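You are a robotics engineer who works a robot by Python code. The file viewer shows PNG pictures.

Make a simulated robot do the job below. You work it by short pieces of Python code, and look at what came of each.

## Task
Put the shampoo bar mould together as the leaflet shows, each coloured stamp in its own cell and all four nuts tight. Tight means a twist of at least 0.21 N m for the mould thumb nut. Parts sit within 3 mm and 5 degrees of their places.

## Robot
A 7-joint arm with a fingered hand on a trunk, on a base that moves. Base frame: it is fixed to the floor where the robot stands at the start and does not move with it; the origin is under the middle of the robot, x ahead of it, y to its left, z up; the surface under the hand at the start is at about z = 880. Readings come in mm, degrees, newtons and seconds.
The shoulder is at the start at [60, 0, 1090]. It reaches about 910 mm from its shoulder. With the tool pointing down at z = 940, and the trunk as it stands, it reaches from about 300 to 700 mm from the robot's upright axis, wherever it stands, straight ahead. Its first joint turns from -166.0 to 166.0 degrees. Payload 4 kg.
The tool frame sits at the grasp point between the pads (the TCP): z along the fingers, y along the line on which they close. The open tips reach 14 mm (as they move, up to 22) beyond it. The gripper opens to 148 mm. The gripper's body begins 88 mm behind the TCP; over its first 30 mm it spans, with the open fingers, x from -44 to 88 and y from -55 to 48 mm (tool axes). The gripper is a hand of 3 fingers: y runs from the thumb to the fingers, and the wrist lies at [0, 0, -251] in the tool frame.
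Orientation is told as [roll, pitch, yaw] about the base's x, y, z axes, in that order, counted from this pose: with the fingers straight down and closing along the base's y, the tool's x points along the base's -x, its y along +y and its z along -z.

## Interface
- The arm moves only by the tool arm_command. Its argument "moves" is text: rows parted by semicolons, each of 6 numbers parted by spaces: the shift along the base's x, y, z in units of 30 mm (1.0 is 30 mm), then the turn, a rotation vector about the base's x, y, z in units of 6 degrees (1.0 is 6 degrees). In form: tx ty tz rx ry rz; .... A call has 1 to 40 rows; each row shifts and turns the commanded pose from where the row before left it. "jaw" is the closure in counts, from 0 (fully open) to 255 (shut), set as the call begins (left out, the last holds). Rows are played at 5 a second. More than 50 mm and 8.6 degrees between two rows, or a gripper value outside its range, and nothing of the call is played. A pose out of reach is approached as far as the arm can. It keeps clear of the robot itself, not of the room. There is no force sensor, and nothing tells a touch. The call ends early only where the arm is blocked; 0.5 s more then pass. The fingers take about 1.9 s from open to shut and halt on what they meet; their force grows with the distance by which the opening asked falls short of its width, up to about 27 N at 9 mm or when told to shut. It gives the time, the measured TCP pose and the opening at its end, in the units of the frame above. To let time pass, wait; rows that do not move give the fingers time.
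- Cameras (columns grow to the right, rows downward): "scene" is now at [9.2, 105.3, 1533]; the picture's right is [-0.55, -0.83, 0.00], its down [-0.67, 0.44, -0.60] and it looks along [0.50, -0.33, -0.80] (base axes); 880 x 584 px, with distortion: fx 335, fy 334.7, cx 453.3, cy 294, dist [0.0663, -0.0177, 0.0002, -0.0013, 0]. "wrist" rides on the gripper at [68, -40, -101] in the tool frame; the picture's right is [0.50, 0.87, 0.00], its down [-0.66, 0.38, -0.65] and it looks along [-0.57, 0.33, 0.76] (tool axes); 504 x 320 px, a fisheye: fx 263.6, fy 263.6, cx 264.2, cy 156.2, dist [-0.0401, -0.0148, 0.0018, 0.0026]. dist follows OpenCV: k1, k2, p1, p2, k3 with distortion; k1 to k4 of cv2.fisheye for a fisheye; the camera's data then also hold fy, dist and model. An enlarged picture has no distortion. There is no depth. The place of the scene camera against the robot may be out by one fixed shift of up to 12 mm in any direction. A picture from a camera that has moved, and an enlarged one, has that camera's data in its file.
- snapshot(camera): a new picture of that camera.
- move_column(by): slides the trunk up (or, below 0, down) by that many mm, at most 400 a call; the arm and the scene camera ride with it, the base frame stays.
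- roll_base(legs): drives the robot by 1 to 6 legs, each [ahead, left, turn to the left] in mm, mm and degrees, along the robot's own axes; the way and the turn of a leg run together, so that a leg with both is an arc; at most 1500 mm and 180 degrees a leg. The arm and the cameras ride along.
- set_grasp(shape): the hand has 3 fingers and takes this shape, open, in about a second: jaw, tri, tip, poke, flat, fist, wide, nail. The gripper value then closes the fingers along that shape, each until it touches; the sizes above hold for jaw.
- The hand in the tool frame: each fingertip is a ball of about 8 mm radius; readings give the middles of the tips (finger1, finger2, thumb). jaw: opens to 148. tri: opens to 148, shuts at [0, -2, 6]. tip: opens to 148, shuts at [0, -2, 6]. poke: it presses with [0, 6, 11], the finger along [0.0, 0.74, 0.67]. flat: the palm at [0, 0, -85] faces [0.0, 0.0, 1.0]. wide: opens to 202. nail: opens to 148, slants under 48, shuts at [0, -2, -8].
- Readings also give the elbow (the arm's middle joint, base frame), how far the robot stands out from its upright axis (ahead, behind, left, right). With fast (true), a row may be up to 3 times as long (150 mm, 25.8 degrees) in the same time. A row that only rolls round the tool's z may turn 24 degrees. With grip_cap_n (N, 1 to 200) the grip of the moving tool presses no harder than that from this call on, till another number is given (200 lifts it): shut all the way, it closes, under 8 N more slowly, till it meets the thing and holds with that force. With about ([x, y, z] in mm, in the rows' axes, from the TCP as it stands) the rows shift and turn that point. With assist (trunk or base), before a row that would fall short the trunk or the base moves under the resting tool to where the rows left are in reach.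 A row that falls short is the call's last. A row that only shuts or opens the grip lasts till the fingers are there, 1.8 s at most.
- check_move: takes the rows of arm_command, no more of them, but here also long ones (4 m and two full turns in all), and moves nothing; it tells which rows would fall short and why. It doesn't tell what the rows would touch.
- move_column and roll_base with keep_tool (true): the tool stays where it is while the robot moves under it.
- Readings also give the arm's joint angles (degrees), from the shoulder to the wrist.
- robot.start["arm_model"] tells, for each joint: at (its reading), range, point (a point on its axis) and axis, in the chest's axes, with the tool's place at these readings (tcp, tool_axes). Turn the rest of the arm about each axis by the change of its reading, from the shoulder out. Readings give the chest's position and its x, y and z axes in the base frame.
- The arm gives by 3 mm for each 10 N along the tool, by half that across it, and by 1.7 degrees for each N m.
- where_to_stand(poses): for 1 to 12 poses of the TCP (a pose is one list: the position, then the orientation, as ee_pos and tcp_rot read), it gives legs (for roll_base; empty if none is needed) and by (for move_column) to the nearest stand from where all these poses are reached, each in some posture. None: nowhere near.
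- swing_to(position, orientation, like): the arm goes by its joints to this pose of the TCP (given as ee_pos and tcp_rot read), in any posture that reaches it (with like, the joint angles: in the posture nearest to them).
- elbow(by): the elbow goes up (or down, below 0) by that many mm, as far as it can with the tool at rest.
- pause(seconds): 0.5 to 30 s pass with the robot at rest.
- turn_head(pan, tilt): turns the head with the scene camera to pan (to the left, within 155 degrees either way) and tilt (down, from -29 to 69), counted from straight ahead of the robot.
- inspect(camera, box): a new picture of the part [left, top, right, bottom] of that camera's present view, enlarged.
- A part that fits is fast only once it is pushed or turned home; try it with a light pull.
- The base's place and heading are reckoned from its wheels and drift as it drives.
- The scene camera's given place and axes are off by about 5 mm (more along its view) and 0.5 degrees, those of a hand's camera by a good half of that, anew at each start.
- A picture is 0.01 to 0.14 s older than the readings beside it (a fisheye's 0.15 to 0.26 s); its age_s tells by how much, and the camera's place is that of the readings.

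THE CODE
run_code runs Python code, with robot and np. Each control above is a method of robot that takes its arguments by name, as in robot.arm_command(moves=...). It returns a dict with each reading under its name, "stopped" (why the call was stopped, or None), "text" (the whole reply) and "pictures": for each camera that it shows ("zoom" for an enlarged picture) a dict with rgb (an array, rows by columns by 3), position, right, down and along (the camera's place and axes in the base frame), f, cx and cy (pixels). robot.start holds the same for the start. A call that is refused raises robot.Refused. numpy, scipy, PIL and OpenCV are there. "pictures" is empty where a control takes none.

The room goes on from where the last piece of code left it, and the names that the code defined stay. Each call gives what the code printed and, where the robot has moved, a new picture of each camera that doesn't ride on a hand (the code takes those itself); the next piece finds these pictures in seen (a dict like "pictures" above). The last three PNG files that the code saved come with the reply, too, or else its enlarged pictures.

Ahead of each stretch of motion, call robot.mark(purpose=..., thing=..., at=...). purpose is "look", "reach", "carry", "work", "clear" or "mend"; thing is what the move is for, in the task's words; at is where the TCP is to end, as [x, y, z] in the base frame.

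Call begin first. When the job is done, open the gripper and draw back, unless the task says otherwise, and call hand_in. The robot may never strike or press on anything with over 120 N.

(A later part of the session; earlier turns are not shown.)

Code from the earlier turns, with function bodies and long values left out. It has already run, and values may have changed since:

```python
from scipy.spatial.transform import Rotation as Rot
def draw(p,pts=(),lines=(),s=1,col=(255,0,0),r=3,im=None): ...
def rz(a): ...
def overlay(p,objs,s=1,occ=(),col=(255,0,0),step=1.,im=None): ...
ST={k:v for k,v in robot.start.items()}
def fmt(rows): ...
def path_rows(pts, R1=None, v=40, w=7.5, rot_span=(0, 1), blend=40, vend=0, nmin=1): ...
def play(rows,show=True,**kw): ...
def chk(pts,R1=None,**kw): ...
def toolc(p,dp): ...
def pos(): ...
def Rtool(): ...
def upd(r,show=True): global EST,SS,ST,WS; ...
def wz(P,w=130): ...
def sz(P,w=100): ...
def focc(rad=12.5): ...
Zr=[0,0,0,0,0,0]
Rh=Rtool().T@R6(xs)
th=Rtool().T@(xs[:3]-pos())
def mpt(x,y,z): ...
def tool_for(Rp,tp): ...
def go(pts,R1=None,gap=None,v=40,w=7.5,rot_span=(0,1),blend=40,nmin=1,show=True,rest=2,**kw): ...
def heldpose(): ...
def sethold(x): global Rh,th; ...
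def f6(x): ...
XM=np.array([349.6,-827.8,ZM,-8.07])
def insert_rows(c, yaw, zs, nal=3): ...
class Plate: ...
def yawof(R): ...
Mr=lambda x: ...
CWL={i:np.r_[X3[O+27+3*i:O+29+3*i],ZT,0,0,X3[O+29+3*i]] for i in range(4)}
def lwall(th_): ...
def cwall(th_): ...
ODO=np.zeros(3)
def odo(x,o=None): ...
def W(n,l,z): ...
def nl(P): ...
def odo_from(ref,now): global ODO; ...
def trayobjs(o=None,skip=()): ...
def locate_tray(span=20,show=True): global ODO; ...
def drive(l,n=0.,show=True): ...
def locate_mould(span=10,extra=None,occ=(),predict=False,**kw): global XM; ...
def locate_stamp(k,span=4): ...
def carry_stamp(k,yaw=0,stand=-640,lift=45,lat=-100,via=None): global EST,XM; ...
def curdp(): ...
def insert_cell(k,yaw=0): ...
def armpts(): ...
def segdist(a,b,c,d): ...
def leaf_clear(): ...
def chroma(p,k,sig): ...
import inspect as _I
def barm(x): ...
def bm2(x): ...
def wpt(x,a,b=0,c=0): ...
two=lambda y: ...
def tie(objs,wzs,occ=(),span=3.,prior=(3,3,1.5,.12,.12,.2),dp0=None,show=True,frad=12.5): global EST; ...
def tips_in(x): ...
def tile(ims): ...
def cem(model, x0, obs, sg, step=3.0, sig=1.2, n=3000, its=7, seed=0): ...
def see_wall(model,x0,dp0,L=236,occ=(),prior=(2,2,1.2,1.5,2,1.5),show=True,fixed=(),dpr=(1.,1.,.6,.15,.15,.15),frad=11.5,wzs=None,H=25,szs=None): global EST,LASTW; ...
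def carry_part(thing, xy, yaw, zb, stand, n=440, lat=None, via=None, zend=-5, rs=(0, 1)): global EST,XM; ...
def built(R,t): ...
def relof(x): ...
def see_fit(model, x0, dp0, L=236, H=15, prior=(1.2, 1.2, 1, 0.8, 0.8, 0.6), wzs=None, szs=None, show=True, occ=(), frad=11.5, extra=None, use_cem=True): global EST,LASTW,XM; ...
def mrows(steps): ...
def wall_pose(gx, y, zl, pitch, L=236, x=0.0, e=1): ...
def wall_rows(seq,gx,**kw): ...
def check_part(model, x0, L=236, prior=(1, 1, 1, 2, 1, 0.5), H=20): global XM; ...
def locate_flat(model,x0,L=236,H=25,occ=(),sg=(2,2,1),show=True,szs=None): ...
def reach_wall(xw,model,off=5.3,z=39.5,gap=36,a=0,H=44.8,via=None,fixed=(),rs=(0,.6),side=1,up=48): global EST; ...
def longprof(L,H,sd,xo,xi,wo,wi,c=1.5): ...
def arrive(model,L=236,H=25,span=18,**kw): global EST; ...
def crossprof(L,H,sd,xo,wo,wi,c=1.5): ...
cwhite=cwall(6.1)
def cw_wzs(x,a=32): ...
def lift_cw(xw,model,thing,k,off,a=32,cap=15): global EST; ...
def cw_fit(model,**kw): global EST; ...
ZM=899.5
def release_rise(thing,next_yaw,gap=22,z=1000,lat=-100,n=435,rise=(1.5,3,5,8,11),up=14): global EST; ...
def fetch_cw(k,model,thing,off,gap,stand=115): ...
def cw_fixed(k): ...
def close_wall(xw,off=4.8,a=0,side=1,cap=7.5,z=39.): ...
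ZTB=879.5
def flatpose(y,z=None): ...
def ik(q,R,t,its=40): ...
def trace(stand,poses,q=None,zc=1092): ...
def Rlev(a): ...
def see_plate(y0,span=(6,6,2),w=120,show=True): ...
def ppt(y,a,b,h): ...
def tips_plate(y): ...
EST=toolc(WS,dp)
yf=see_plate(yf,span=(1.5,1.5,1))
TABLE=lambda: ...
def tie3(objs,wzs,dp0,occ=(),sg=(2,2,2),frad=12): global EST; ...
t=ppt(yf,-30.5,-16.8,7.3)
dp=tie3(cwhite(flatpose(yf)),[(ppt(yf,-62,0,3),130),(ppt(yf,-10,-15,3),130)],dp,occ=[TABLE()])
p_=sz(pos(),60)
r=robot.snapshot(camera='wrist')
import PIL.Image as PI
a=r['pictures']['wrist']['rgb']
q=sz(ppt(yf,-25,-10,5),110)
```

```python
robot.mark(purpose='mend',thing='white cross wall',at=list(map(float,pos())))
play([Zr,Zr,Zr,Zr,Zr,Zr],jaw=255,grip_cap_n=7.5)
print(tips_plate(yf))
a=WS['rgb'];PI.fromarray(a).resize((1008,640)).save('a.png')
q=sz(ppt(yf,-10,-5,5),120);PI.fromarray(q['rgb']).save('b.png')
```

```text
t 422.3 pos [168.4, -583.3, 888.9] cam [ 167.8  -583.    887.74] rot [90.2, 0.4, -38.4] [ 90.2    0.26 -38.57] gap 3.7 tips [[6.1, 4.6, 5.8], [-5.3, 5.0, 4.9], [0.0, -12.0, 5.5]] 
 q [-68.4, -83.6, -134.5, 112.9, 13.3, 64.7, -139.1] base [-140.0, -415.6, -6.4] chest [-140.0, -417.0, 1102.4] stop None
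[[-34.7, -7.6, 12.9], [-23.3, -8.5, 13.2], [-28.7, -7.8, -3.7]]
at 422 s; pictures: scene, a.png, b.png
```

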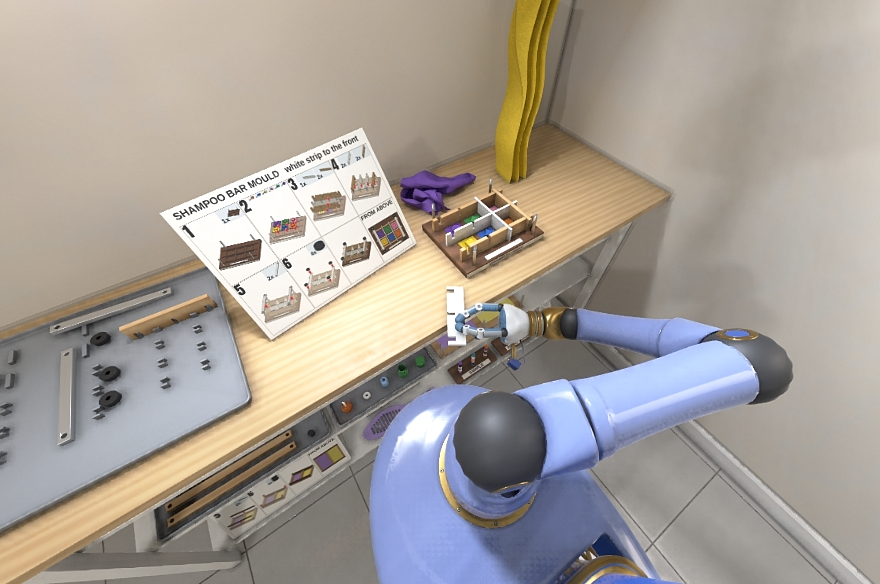

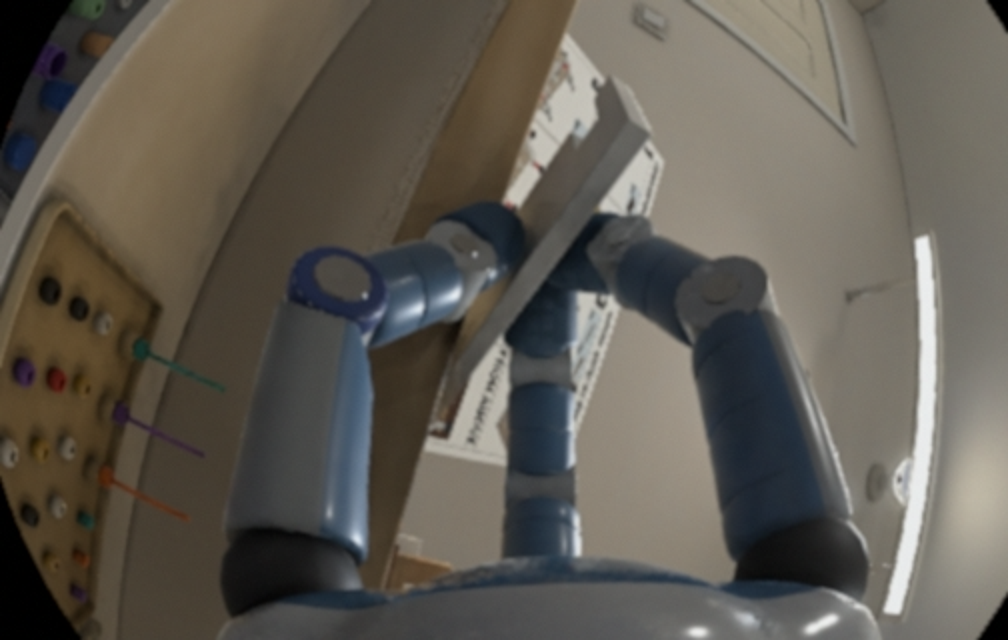

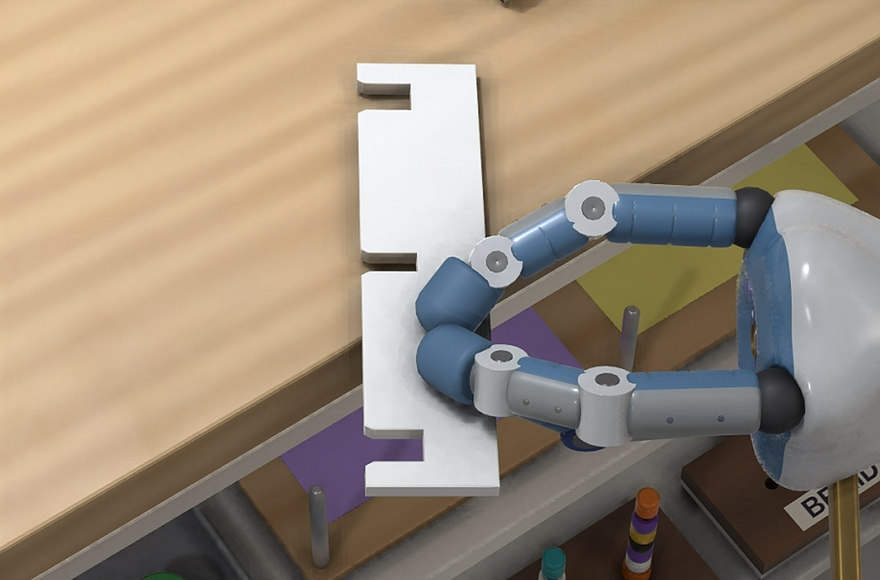

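```python
x=flatpose(yf);x[2]+=1.5;sethold(x);print(th)
robot.mark(purpose='mend',thing='white cross wall',at=list(map(float,pos()+[0,0,45])))
play([Zr,[0,0,2,0,0,0],[0,0,5,0,0,0],[0,0,8,0,0,0],[0,0,11,0,0,0],[0,0,11,0,0,0],[0,0,8,0,0,0],Zr,Zr],jaw=255,grip_cap_n=11)
a=WS['rgb'];PI.fromarray(a).resize((1008,640)).save('a.png')
x=heldpose();q=sz(wpt(x,0,0,20),130);overlay(q,cwhite(x),1,focc(13),step=3).save('b.png')
```

```text
[-28.67  -3.67  33.34]
t 424.2 pos [168.0, -582.7, 932.2] cam [ 167.31 -582.95  932.01] rot [90.4, 0.3, -38.0] [ 90.41   0.34 -38.03] gap 4.4 tips [[5.3, 5.1, 5.2], [-5.3, 5.0, 4.9], [0.0, -12.0, 5.5]] 
 q [-66.0, -78.8, -130.0, 117.1, 15.1, 65.4, -135.6] base [-140.0, -415.6, -6.4] chest [-140.0, -417.0, 1102.4] stop None
at 424 s; pictures: scene, a.png, b.png
```

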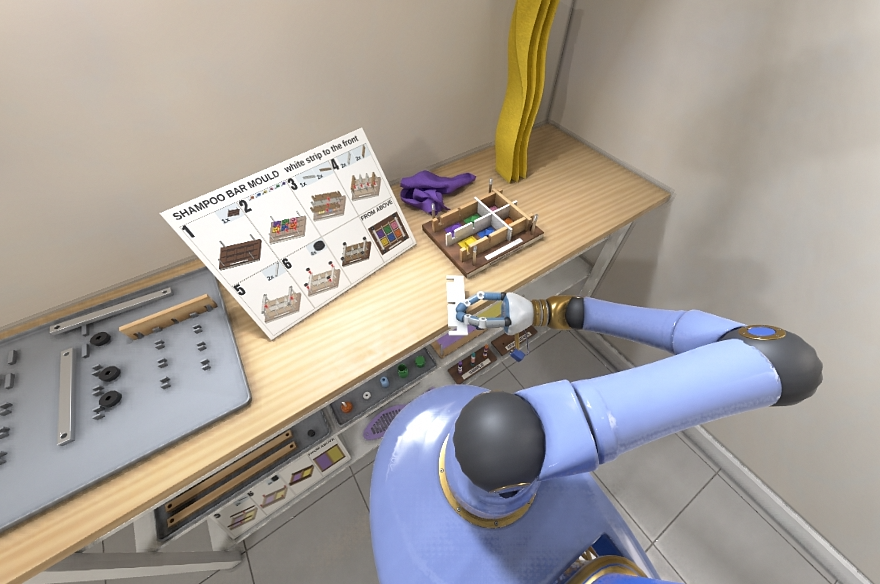

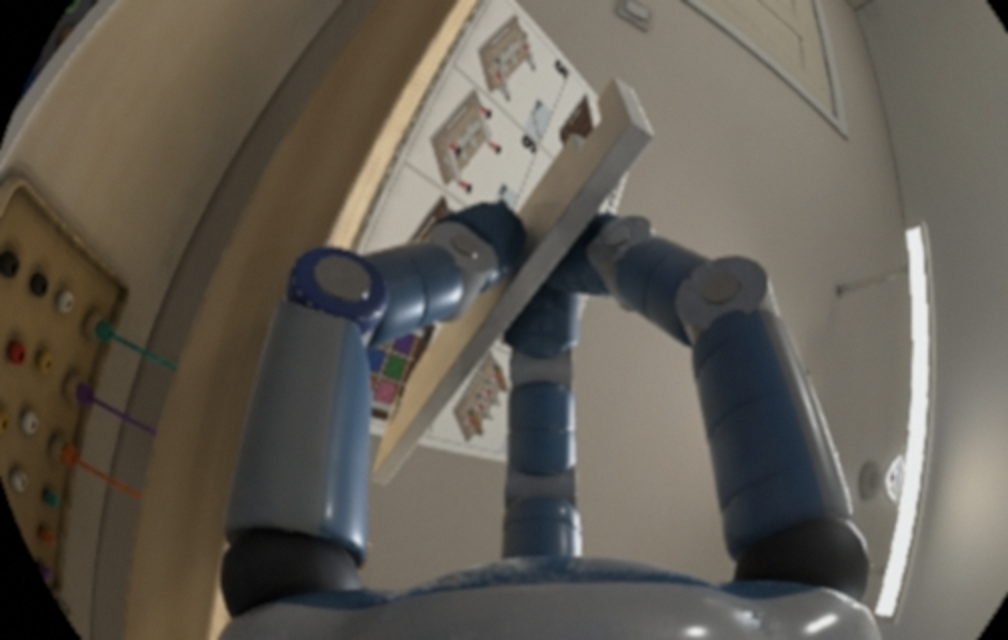

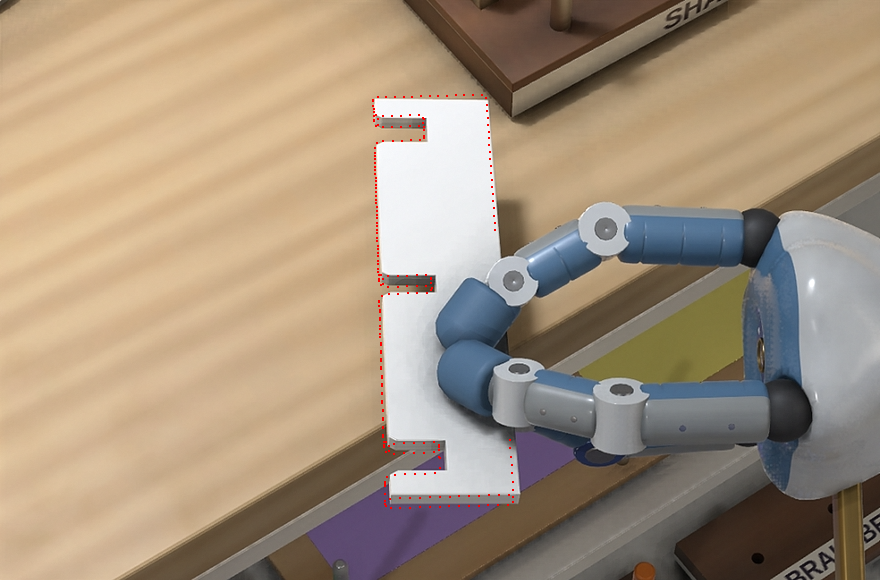

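```python
Rg,tg=tool_for(rz(XM[3]),mpt(0,32,82));print(tg,yawof(Rg),nl(tg),nl(pos()))
P=[W(345,-610,1015),tg]
rows=path_rows(P,Rg,v=16,w=4.5,rot_span=(0,.85),blend=70);print(len(rows))
print(robot.check_move(moves=fmt(rows))['text'])
# lowest corner of the wall on the way and its distance to the near left stud
R=Rtool();p=pos();
for i,r_ in enumerate(rows):
    p=p+r_[:3];R=Rot.from_rotvec(np.radians(r_[3:])).as_matrix()@R
    C=np.array([p+R@(th+Rh@np.array([a,0,c])) for a in(-80,80) for c in(0,40)])
    if i%3==0: print(i,nl(p).round(0),'low',C[:,2].min().round(0),'far end',nl(C[2]).round(0))
```

```text
[ 335.37 -784.52 1014.7 ] -6.005925756971029 [ 432.04 -729.1  1014.7 ] [ 244.21 -545.82  932.01]
29
every row is in reach
fingertips at the last pose, as now bent (base frame): [[331.0, -780.0, 1011.0], [343.0, -781.0, 1011.0], [335.0, -797.0, 1010.0]]
0 [ 245. -547.  933.] low 929.0 far end [ 355. -576.  929.]
3 [ 262. -557.  947.] low 936.0 far end [ 373. -582.  942.]
6 [ 285. -572.  966.] low 946.0 far end [ 397. -591.  959.]
9 [ 309. -587.  985.] low 957.0 far end [ 421. -602.  975.]
12 [ 332. -606. 1000.] low 967.0 far end [ 445. -616.  986.]
15 [ 355. -629. 1010.] low 974.0 far end [ 467. -635.  991.]
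18 [ 377. -654. 1014.] low 978.0 far end [ 488. -658.  990.]
21 [ 397. -681. 1015.] low 980.0 far end [ 506. -685.  984.]
24 [ 417. -708. 1015.] low 981.0 far end [ 526. -712.  981.]
27 [ 431. -728. 1015.] low 981.0 far end [ 540. -731.  981.]
at 424 s; pictures: scene
```

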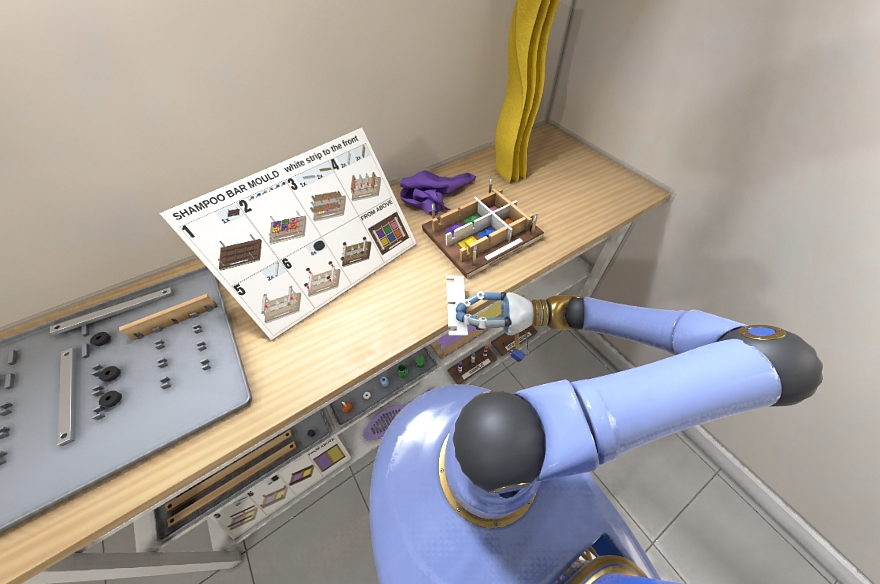

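```python
robot.mark(purpose='carry',thing='white cross wall',at=list(map(float,tg)))
go([W(345,-612,1030),tg],Rg,v=16,w=4.5,rot_span=(0,.85),blend=70)
a=WS['rgb'];PI.fromarray(a).resize((1008,640)).save('a.png')
x=heldpose();q=sz(wpt(x,0,0,0),150);overlay(q,cwhite(x),1,focc(13),step=3).save('b.png');print(relof(x))
```

```text
t 430.6 pos [336.0, -785.2, 1013.7] cam [ 336.17 -784.49 1014.94] rot [0.3, -0.4, -6.0] [ 0.18 -0.35 -6.13] gap 3.9 tips [[4.4, 4.8, 4.4], [-5.3, 5.0, 4.9], [0.0, -12.0, 5.5]] 
 q [-114.8, -49.2, -123.5, 73.0, -39.9, 77.6, -101.1] base [-140.0, -415.6, -6.4] chest [-139.6, -417.4, 1101.2] stop None
[ 0.99 32.03 82.42 -0.03 -0.35 -0.13]
at 431 s; pictures: scene, a.png, b.png
```

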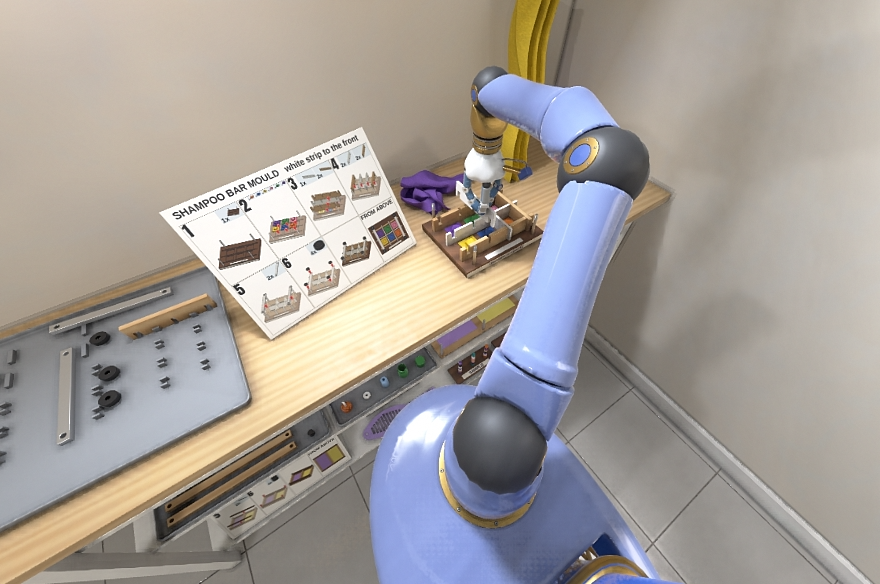

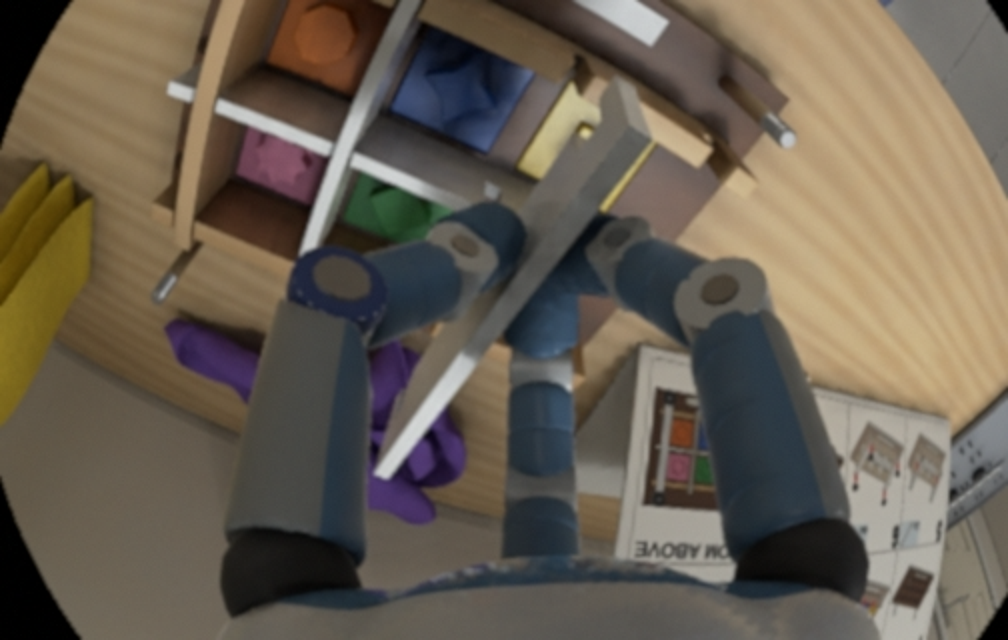

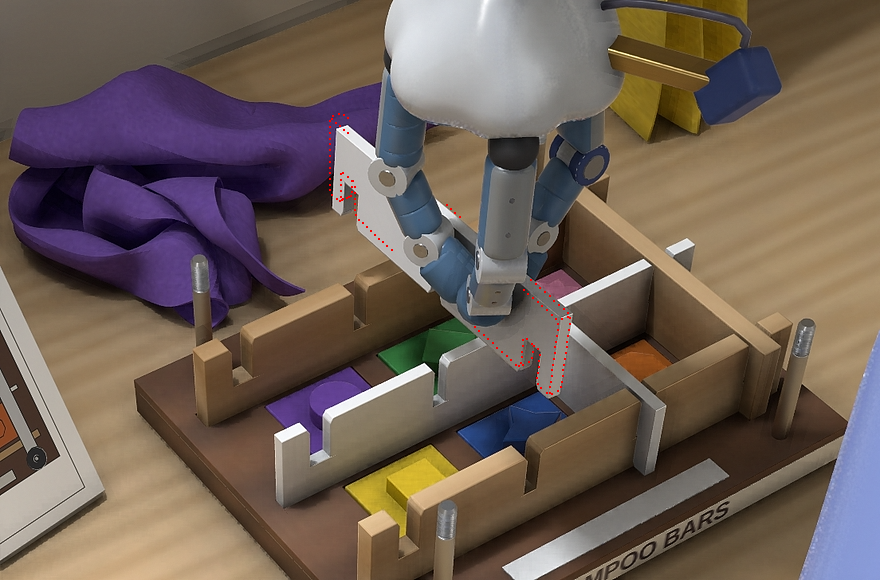

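```python
def cw_fit2(model,**kw):
    global EST
    EST=toolc(WS,dp);x=heldpose()
    return see_fit(model,x,dp,L=160,H=15,wzs=[(wpt(x,-58,0,20),150),(wpt(x,45,0,22),150)],szs=[(wpt(x,-60,0,12),62),(wpt(x,60,0,12),62)],**kw)
xh,dp,rel=cw_fit2(cwhite,prior=(2,1.5,2,3,2.5,1.5))
```

```text
[(493, 0.1), (170, 0.05), (919, 0.09), (195, 0.09), (1710, 0.15)]
mould [ 360.66 -823.35  898.97   -5.77] hand [-2.6  -1.08 -1.47  0.06 -0.12  0.02] 
in tool [-30.    -1.91  35.89] [-4.18  2.7   0.54] 
in mould frame [-0.46 32.93 78.85  4.46  2.19 -0.86] ends [[79.47, 31.85, 75.7], [-80.39, 34.01, 82.0]]
at 431 s; pictures: a.png, b.png
```

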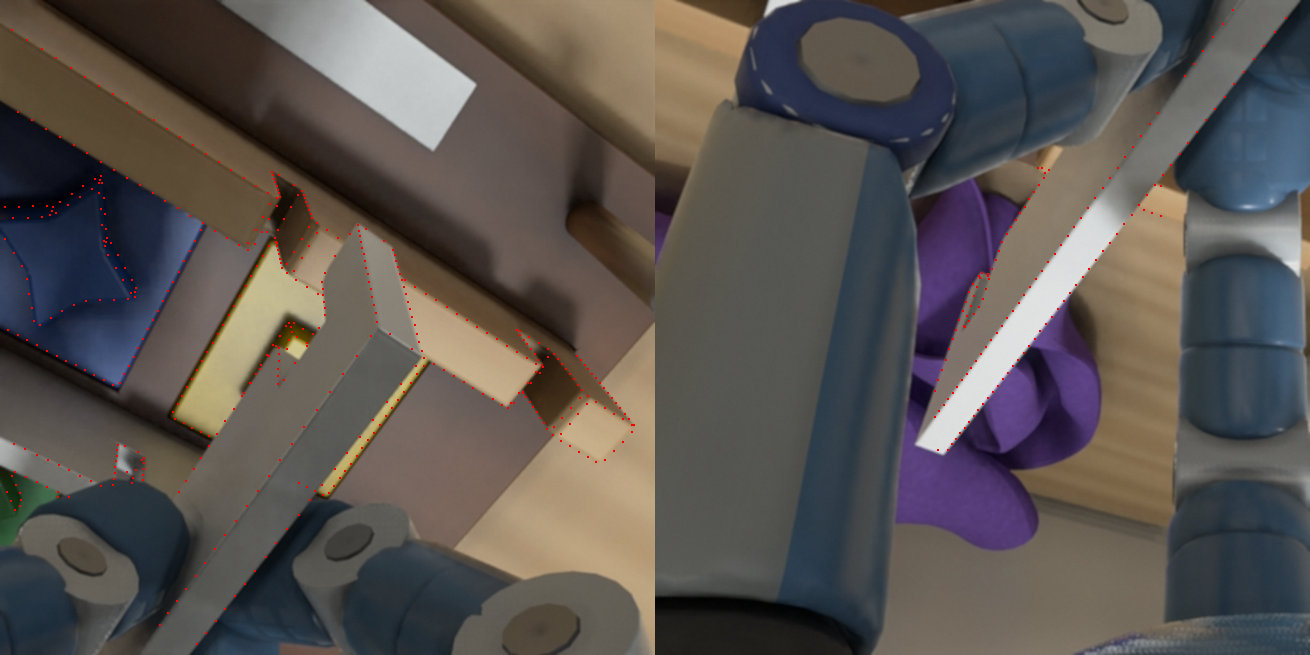

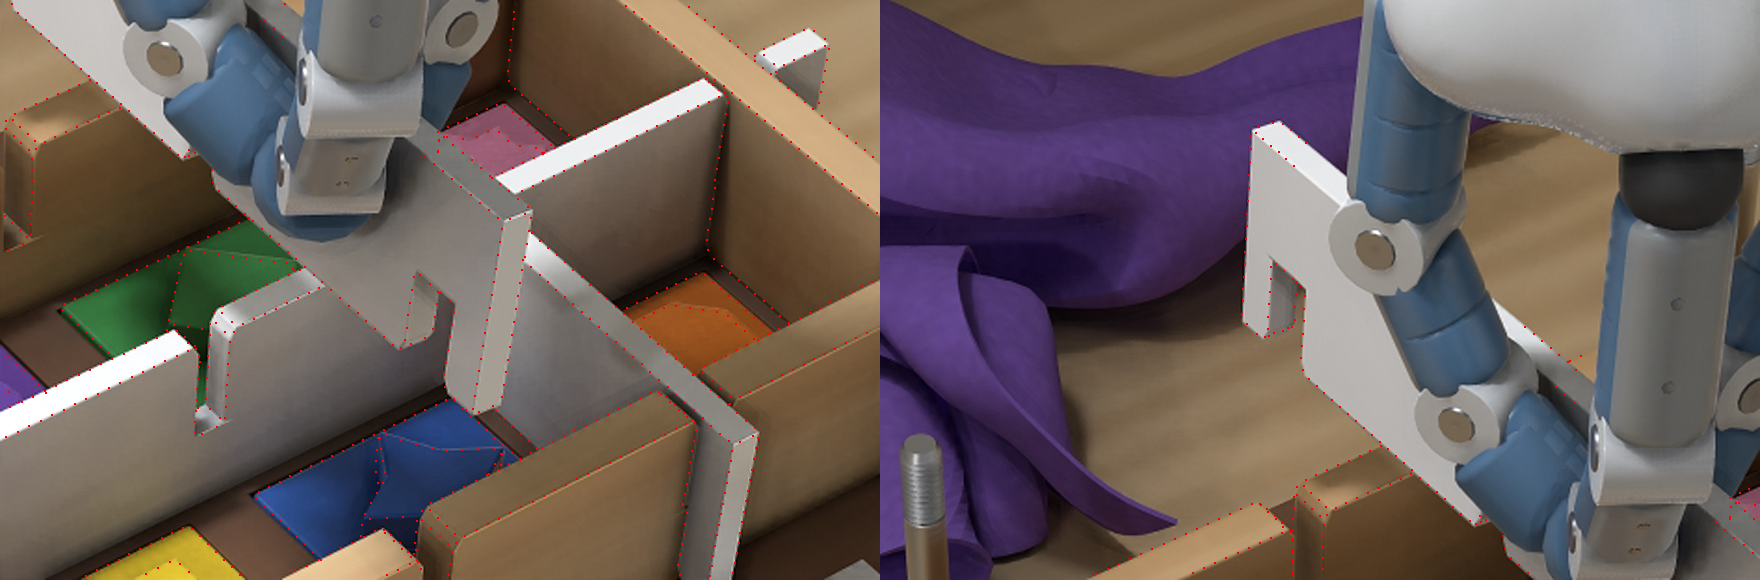

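```python
Rg,tg=tool_for(rz(XM[3]),mpt(0,32,44));robot.mark(purpose='carry',thing='white cross wall',at=list(map(float,tool_for(rz(XM[3]),mpt(0,32,2))[1])))
go([tg],Rg,v=10,w=2,rot_span=(0,.7))
xh,dp,rel=cw_fit2(cwhite)
```

```text
t 432.3 pos [335.0, -784.3, 978.0] cam [ 335.05 -783.75  977.4 ] rot [-4.5, -2.5, -5.1] [-4.55 -2.61 -5.1 ] gap 3.9 tips [[4.4, 4.8, 4.4], [-5.3, 5.0, 4.9], [0.0, -12.0, 5.5]] 
 q [-113.4, -48.3, -124.7, 82.6, -45.1, 67.3, -96.4] base [-140.0, -415.6, -6.4] chest [-139.6, -417.5, 1101.2] stop None
[(355, 0.09), (228, 0.04), (746, 0.13), (356, 0.11), (1546, 0.16)]
mould [ 360.82 -823.39  898.74   -5.77] hand [-1.38 -0.38 -1.3   0.18  0.08  0.07] 
in tool [-29.77  -2.04  35.48] [-4.33  2.96  0.46] 
in mould frame [ 0.39 32.   43.49 -0.03  0.43  0.16] ends [[80.38, 32.22, 42.89], [-79.61, 31.77, 44.08]]
at 432 s; pictures: scene, a.png, b.png
```

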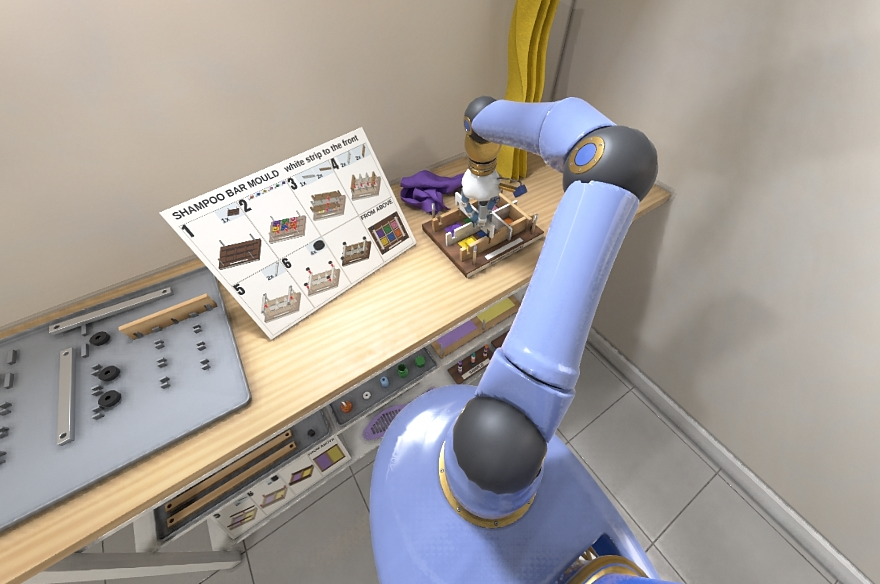

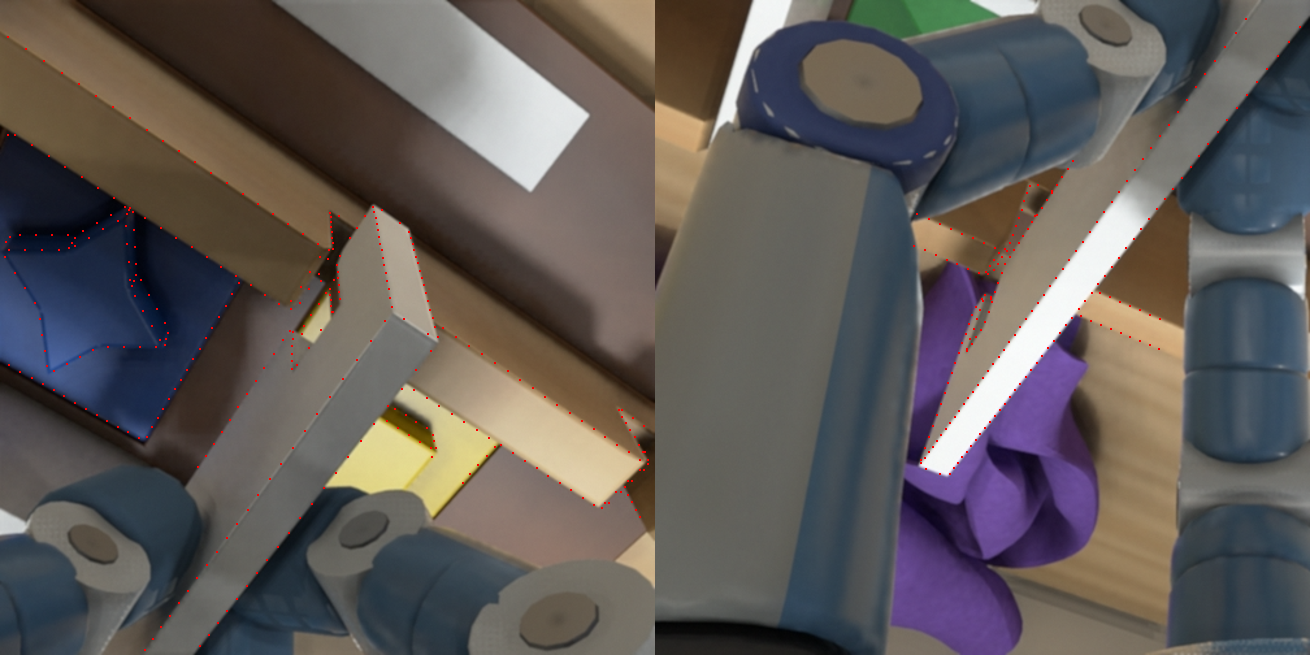

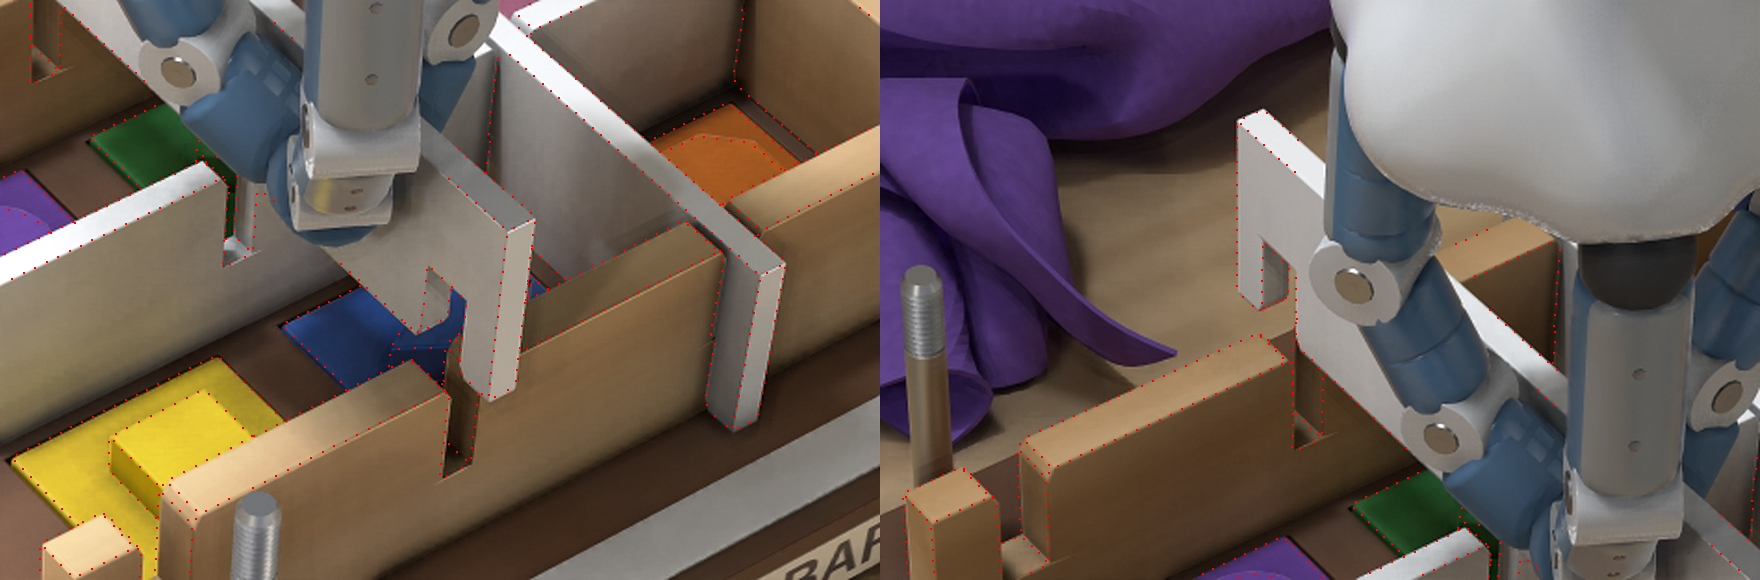

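```python
play(list(insert_rows((0,32),0,[40.5,36,31,26.5,23,20,17,14.5,13],nal=2))+[Zr,Zr])
xh,dp,rel=cw_fit2(cwhite)
```

```text
t 434.6 pos [335.2, -783.4, 948.3] cam [ 334.6  -783.24  947.75] rot [-4.2, -2.8, -5.1] [-4.13 -2.85 -5.03] gap 3.9 tips [[4.4, 4.8, 4.4], [-5.3, 5.0, 4.9], [0.0, -12.0, 5.5]] 
 q [-113.3, -50.5, -125.6, 84.7, -47.1, 63.8, -94.9] base [-140.0, -415.6, -6.4] chest [-139.6, -417.7, 1101.2] stop None
[(246, 0.05), (219, 0.04), (603, 0.15), (354, 0.09), (1190, 0.13)]
mould [ 360.65 -823.49  898.67   -5.82] hand [-1.94 -0.62 -0.85  0.3   0.19  0.01] 
in tool [-30.38  -2.27  35.78] [-3.77  2.25  0.7 ] 
in mould frame [ 0.18 32.36 14.11 -0.05 -0.41  0.  ] ends [[80.18, 32.37, 14.68], [-79.82, 32.36, 13.54]]
at 435 s; pictures: scene, a.png, b.png
```

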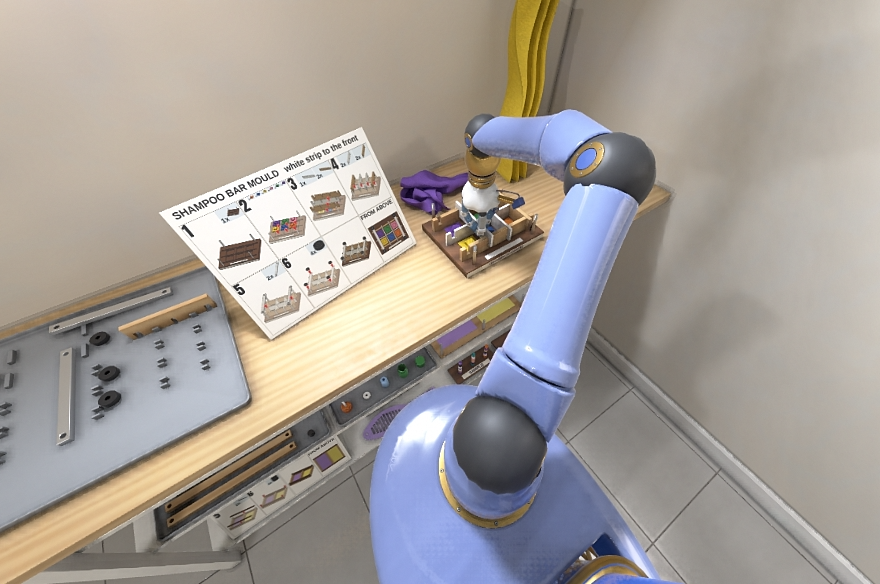

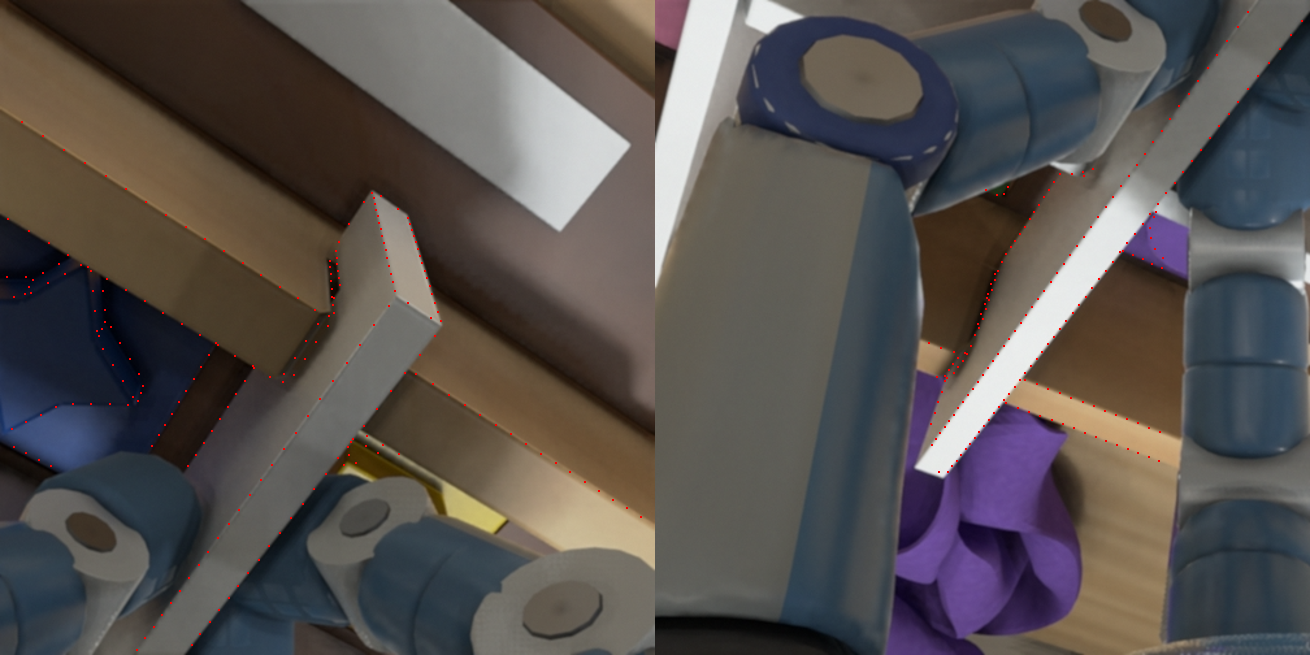

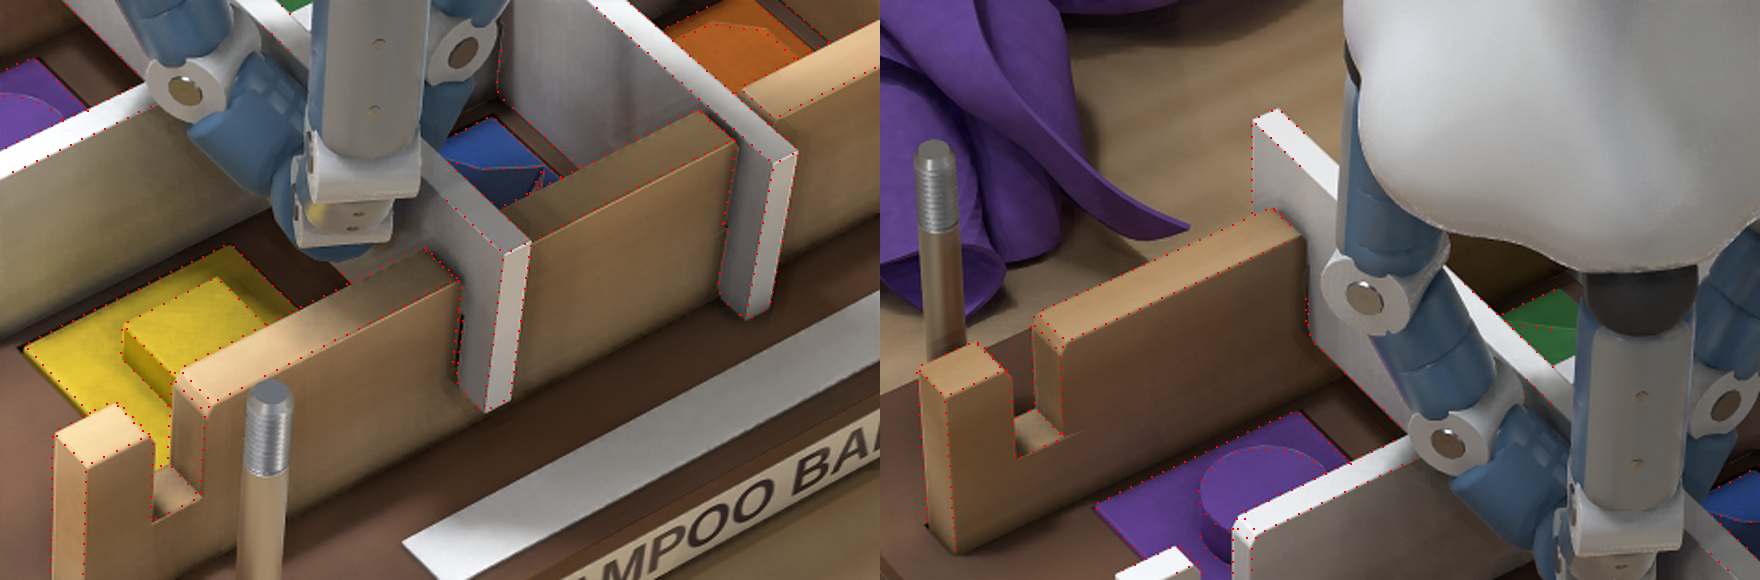

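```python
play(list(insert_rows((0.2,32.2),0,[11,8,5.3,3.5],nal=2))+[Zr])
print(relof(heldpose()))
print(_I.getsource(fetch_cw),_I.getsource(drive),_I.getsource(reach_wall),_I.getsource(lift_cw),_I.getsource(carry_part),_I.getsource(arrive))
q=sz(mpt(-20,32,30),90);PI.fromarray(q['rgb']).save('b.png')
```

```text
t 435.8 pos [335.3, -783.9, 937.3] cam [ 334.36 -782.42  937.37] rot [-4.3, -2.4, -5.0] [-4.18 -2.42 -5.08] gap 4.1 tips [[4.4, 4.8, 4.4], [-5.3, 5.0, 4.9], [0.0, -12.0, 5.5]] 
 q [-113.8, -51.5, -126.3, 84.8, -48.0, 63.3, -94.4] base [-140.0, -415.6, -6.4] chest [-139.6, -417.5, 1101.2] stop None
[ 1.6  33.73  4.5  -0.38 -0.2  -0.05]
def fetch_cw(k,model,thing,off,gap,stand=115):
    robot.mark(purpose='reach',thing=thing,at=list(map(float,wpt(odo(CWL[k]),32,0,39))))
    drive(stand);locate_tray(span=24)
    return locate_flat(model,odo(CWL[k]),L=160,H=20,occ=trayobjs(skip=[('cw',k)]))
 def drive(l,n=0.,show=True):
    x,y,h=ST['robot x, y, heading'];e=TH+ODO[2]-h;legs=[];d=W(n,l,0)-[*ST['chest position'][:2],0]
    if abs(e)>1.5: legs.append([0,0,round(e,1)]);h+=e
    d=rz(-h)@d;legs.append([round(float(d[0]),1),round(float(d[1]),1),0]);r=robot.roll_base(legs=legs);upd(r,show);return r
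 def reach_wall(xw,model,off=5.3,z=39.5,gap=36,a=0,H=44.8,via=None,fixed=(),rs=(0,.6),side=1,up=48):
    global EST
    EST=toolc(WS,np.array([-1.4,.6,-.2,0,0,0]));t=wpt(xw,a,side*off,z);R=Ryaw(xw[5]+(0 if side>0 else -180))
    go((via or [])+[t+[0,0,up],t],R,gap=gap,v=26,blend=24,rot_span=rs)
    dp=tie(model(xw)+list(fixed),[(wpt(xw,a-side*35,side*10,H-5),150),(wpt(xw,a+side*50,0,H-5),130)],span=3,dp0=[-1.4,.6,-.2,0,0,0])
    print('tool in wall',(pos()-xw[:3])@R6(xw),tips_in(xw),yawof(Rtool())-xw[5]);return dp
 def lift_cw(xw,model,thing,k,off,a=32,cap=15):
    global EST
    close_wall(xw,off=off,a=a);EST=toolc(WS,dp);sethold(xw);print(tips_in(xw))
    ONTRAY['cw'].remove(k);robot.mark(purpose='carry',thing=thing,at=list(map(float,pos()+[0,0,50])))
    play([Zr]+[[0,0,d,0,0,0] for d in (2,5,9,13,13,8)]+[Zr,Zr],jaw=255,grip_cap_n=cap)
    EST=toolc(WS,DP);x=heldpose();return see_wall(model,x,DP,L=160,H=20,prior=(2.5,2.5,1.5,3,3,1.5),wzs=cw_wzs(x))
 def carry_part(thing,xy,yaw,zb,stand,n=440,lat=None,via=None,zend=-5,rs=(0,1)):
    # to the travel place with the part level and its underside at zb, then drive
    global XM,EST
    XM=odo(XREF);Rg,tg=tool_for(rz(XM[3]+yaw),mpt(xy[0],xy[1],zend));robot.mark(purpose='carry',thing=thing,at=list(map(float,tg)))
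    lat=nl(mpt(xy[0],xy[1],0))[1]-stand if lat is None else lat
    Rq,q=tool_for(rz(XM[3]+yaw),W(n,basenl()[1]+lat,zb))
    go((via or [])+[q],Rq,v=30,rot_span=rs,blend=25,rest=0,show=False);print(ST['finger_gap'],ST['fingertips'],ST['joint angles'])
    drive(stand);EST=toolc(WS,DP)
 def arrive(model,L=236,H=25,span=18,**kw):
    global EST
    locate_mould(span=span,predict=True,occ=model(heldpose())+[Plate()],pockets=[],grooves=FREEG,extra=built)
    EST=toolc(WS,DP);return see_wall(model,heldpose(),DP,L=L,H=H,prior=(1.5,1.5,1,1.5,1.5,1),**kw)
at 436 s; pictures: scene, b.png
```

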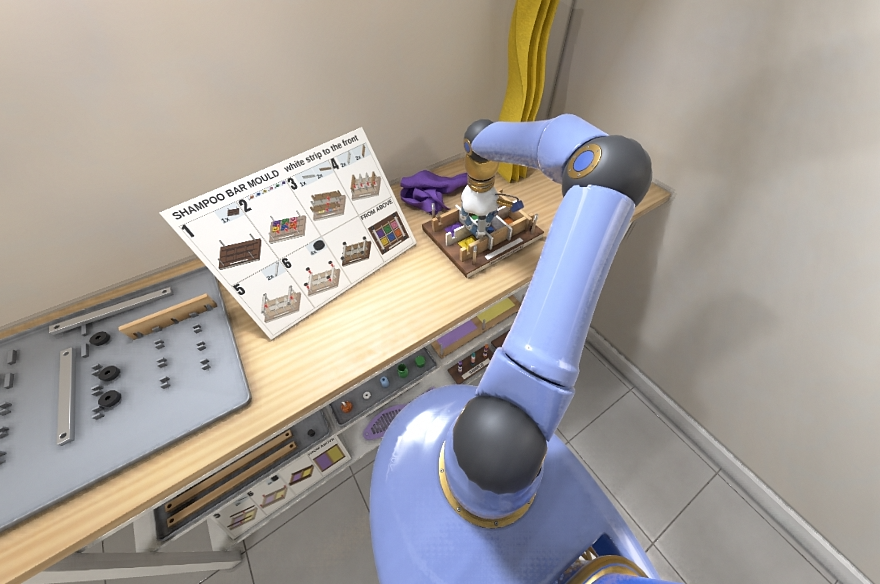

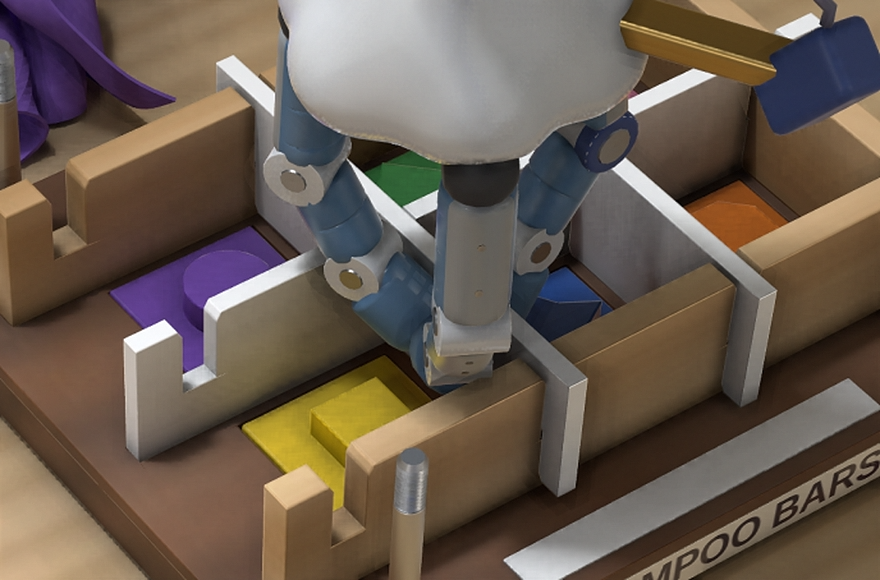

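```python
release_rise('white cross wall',CWL[3][5]+ODO[2],gap=19,lat=-130,n=365,up=28)
XM[2]=ZM;locate_mould(span=1.5,occ=[Plate()],pockets=[],grooves=[],extra=built)
x=check_part(cwhite,[0,32,.7,0,0,0],L=160,prior=(1,1,1,1.5,1,.5))
```

```text
t 440.1 pos [288.7, -593.7, 1000.9] cam [ 288.81 -592.5   999.4 ] rot [-0.1, 0.1, 82.3] [ 0.05  0.03 82.39] gap 18.9 tips [[14.2, 9.1, 5.3], [-15.0, 8.5, 5.9], [-0.3, -17.4, 6.2]] 
 q [-102.8, -44.8, -97.2, 111.5, -48.1, 70.0, -155.3] base [-140.0, -415.6, -6.4] chest [-138.6, -417.2, 1102.1] stop None
mould [ 360.02 -822.76  899.45   -5.71] drift [-20.46 -15.08   2.45] robot at [ -76.56 -412.06]
[(605, 0.09), (747, 0.1), (1680, 0.14)]
rel [ 0.18 31.7   0.75 -0.12  0.03  0.04] sd [0.51 0.4  0.59 0.08 0.09 0.06] mould [ 360.07 -822.91  899.29   -5.69]
at 440 s; pictures: scene, c.png, b.png
```

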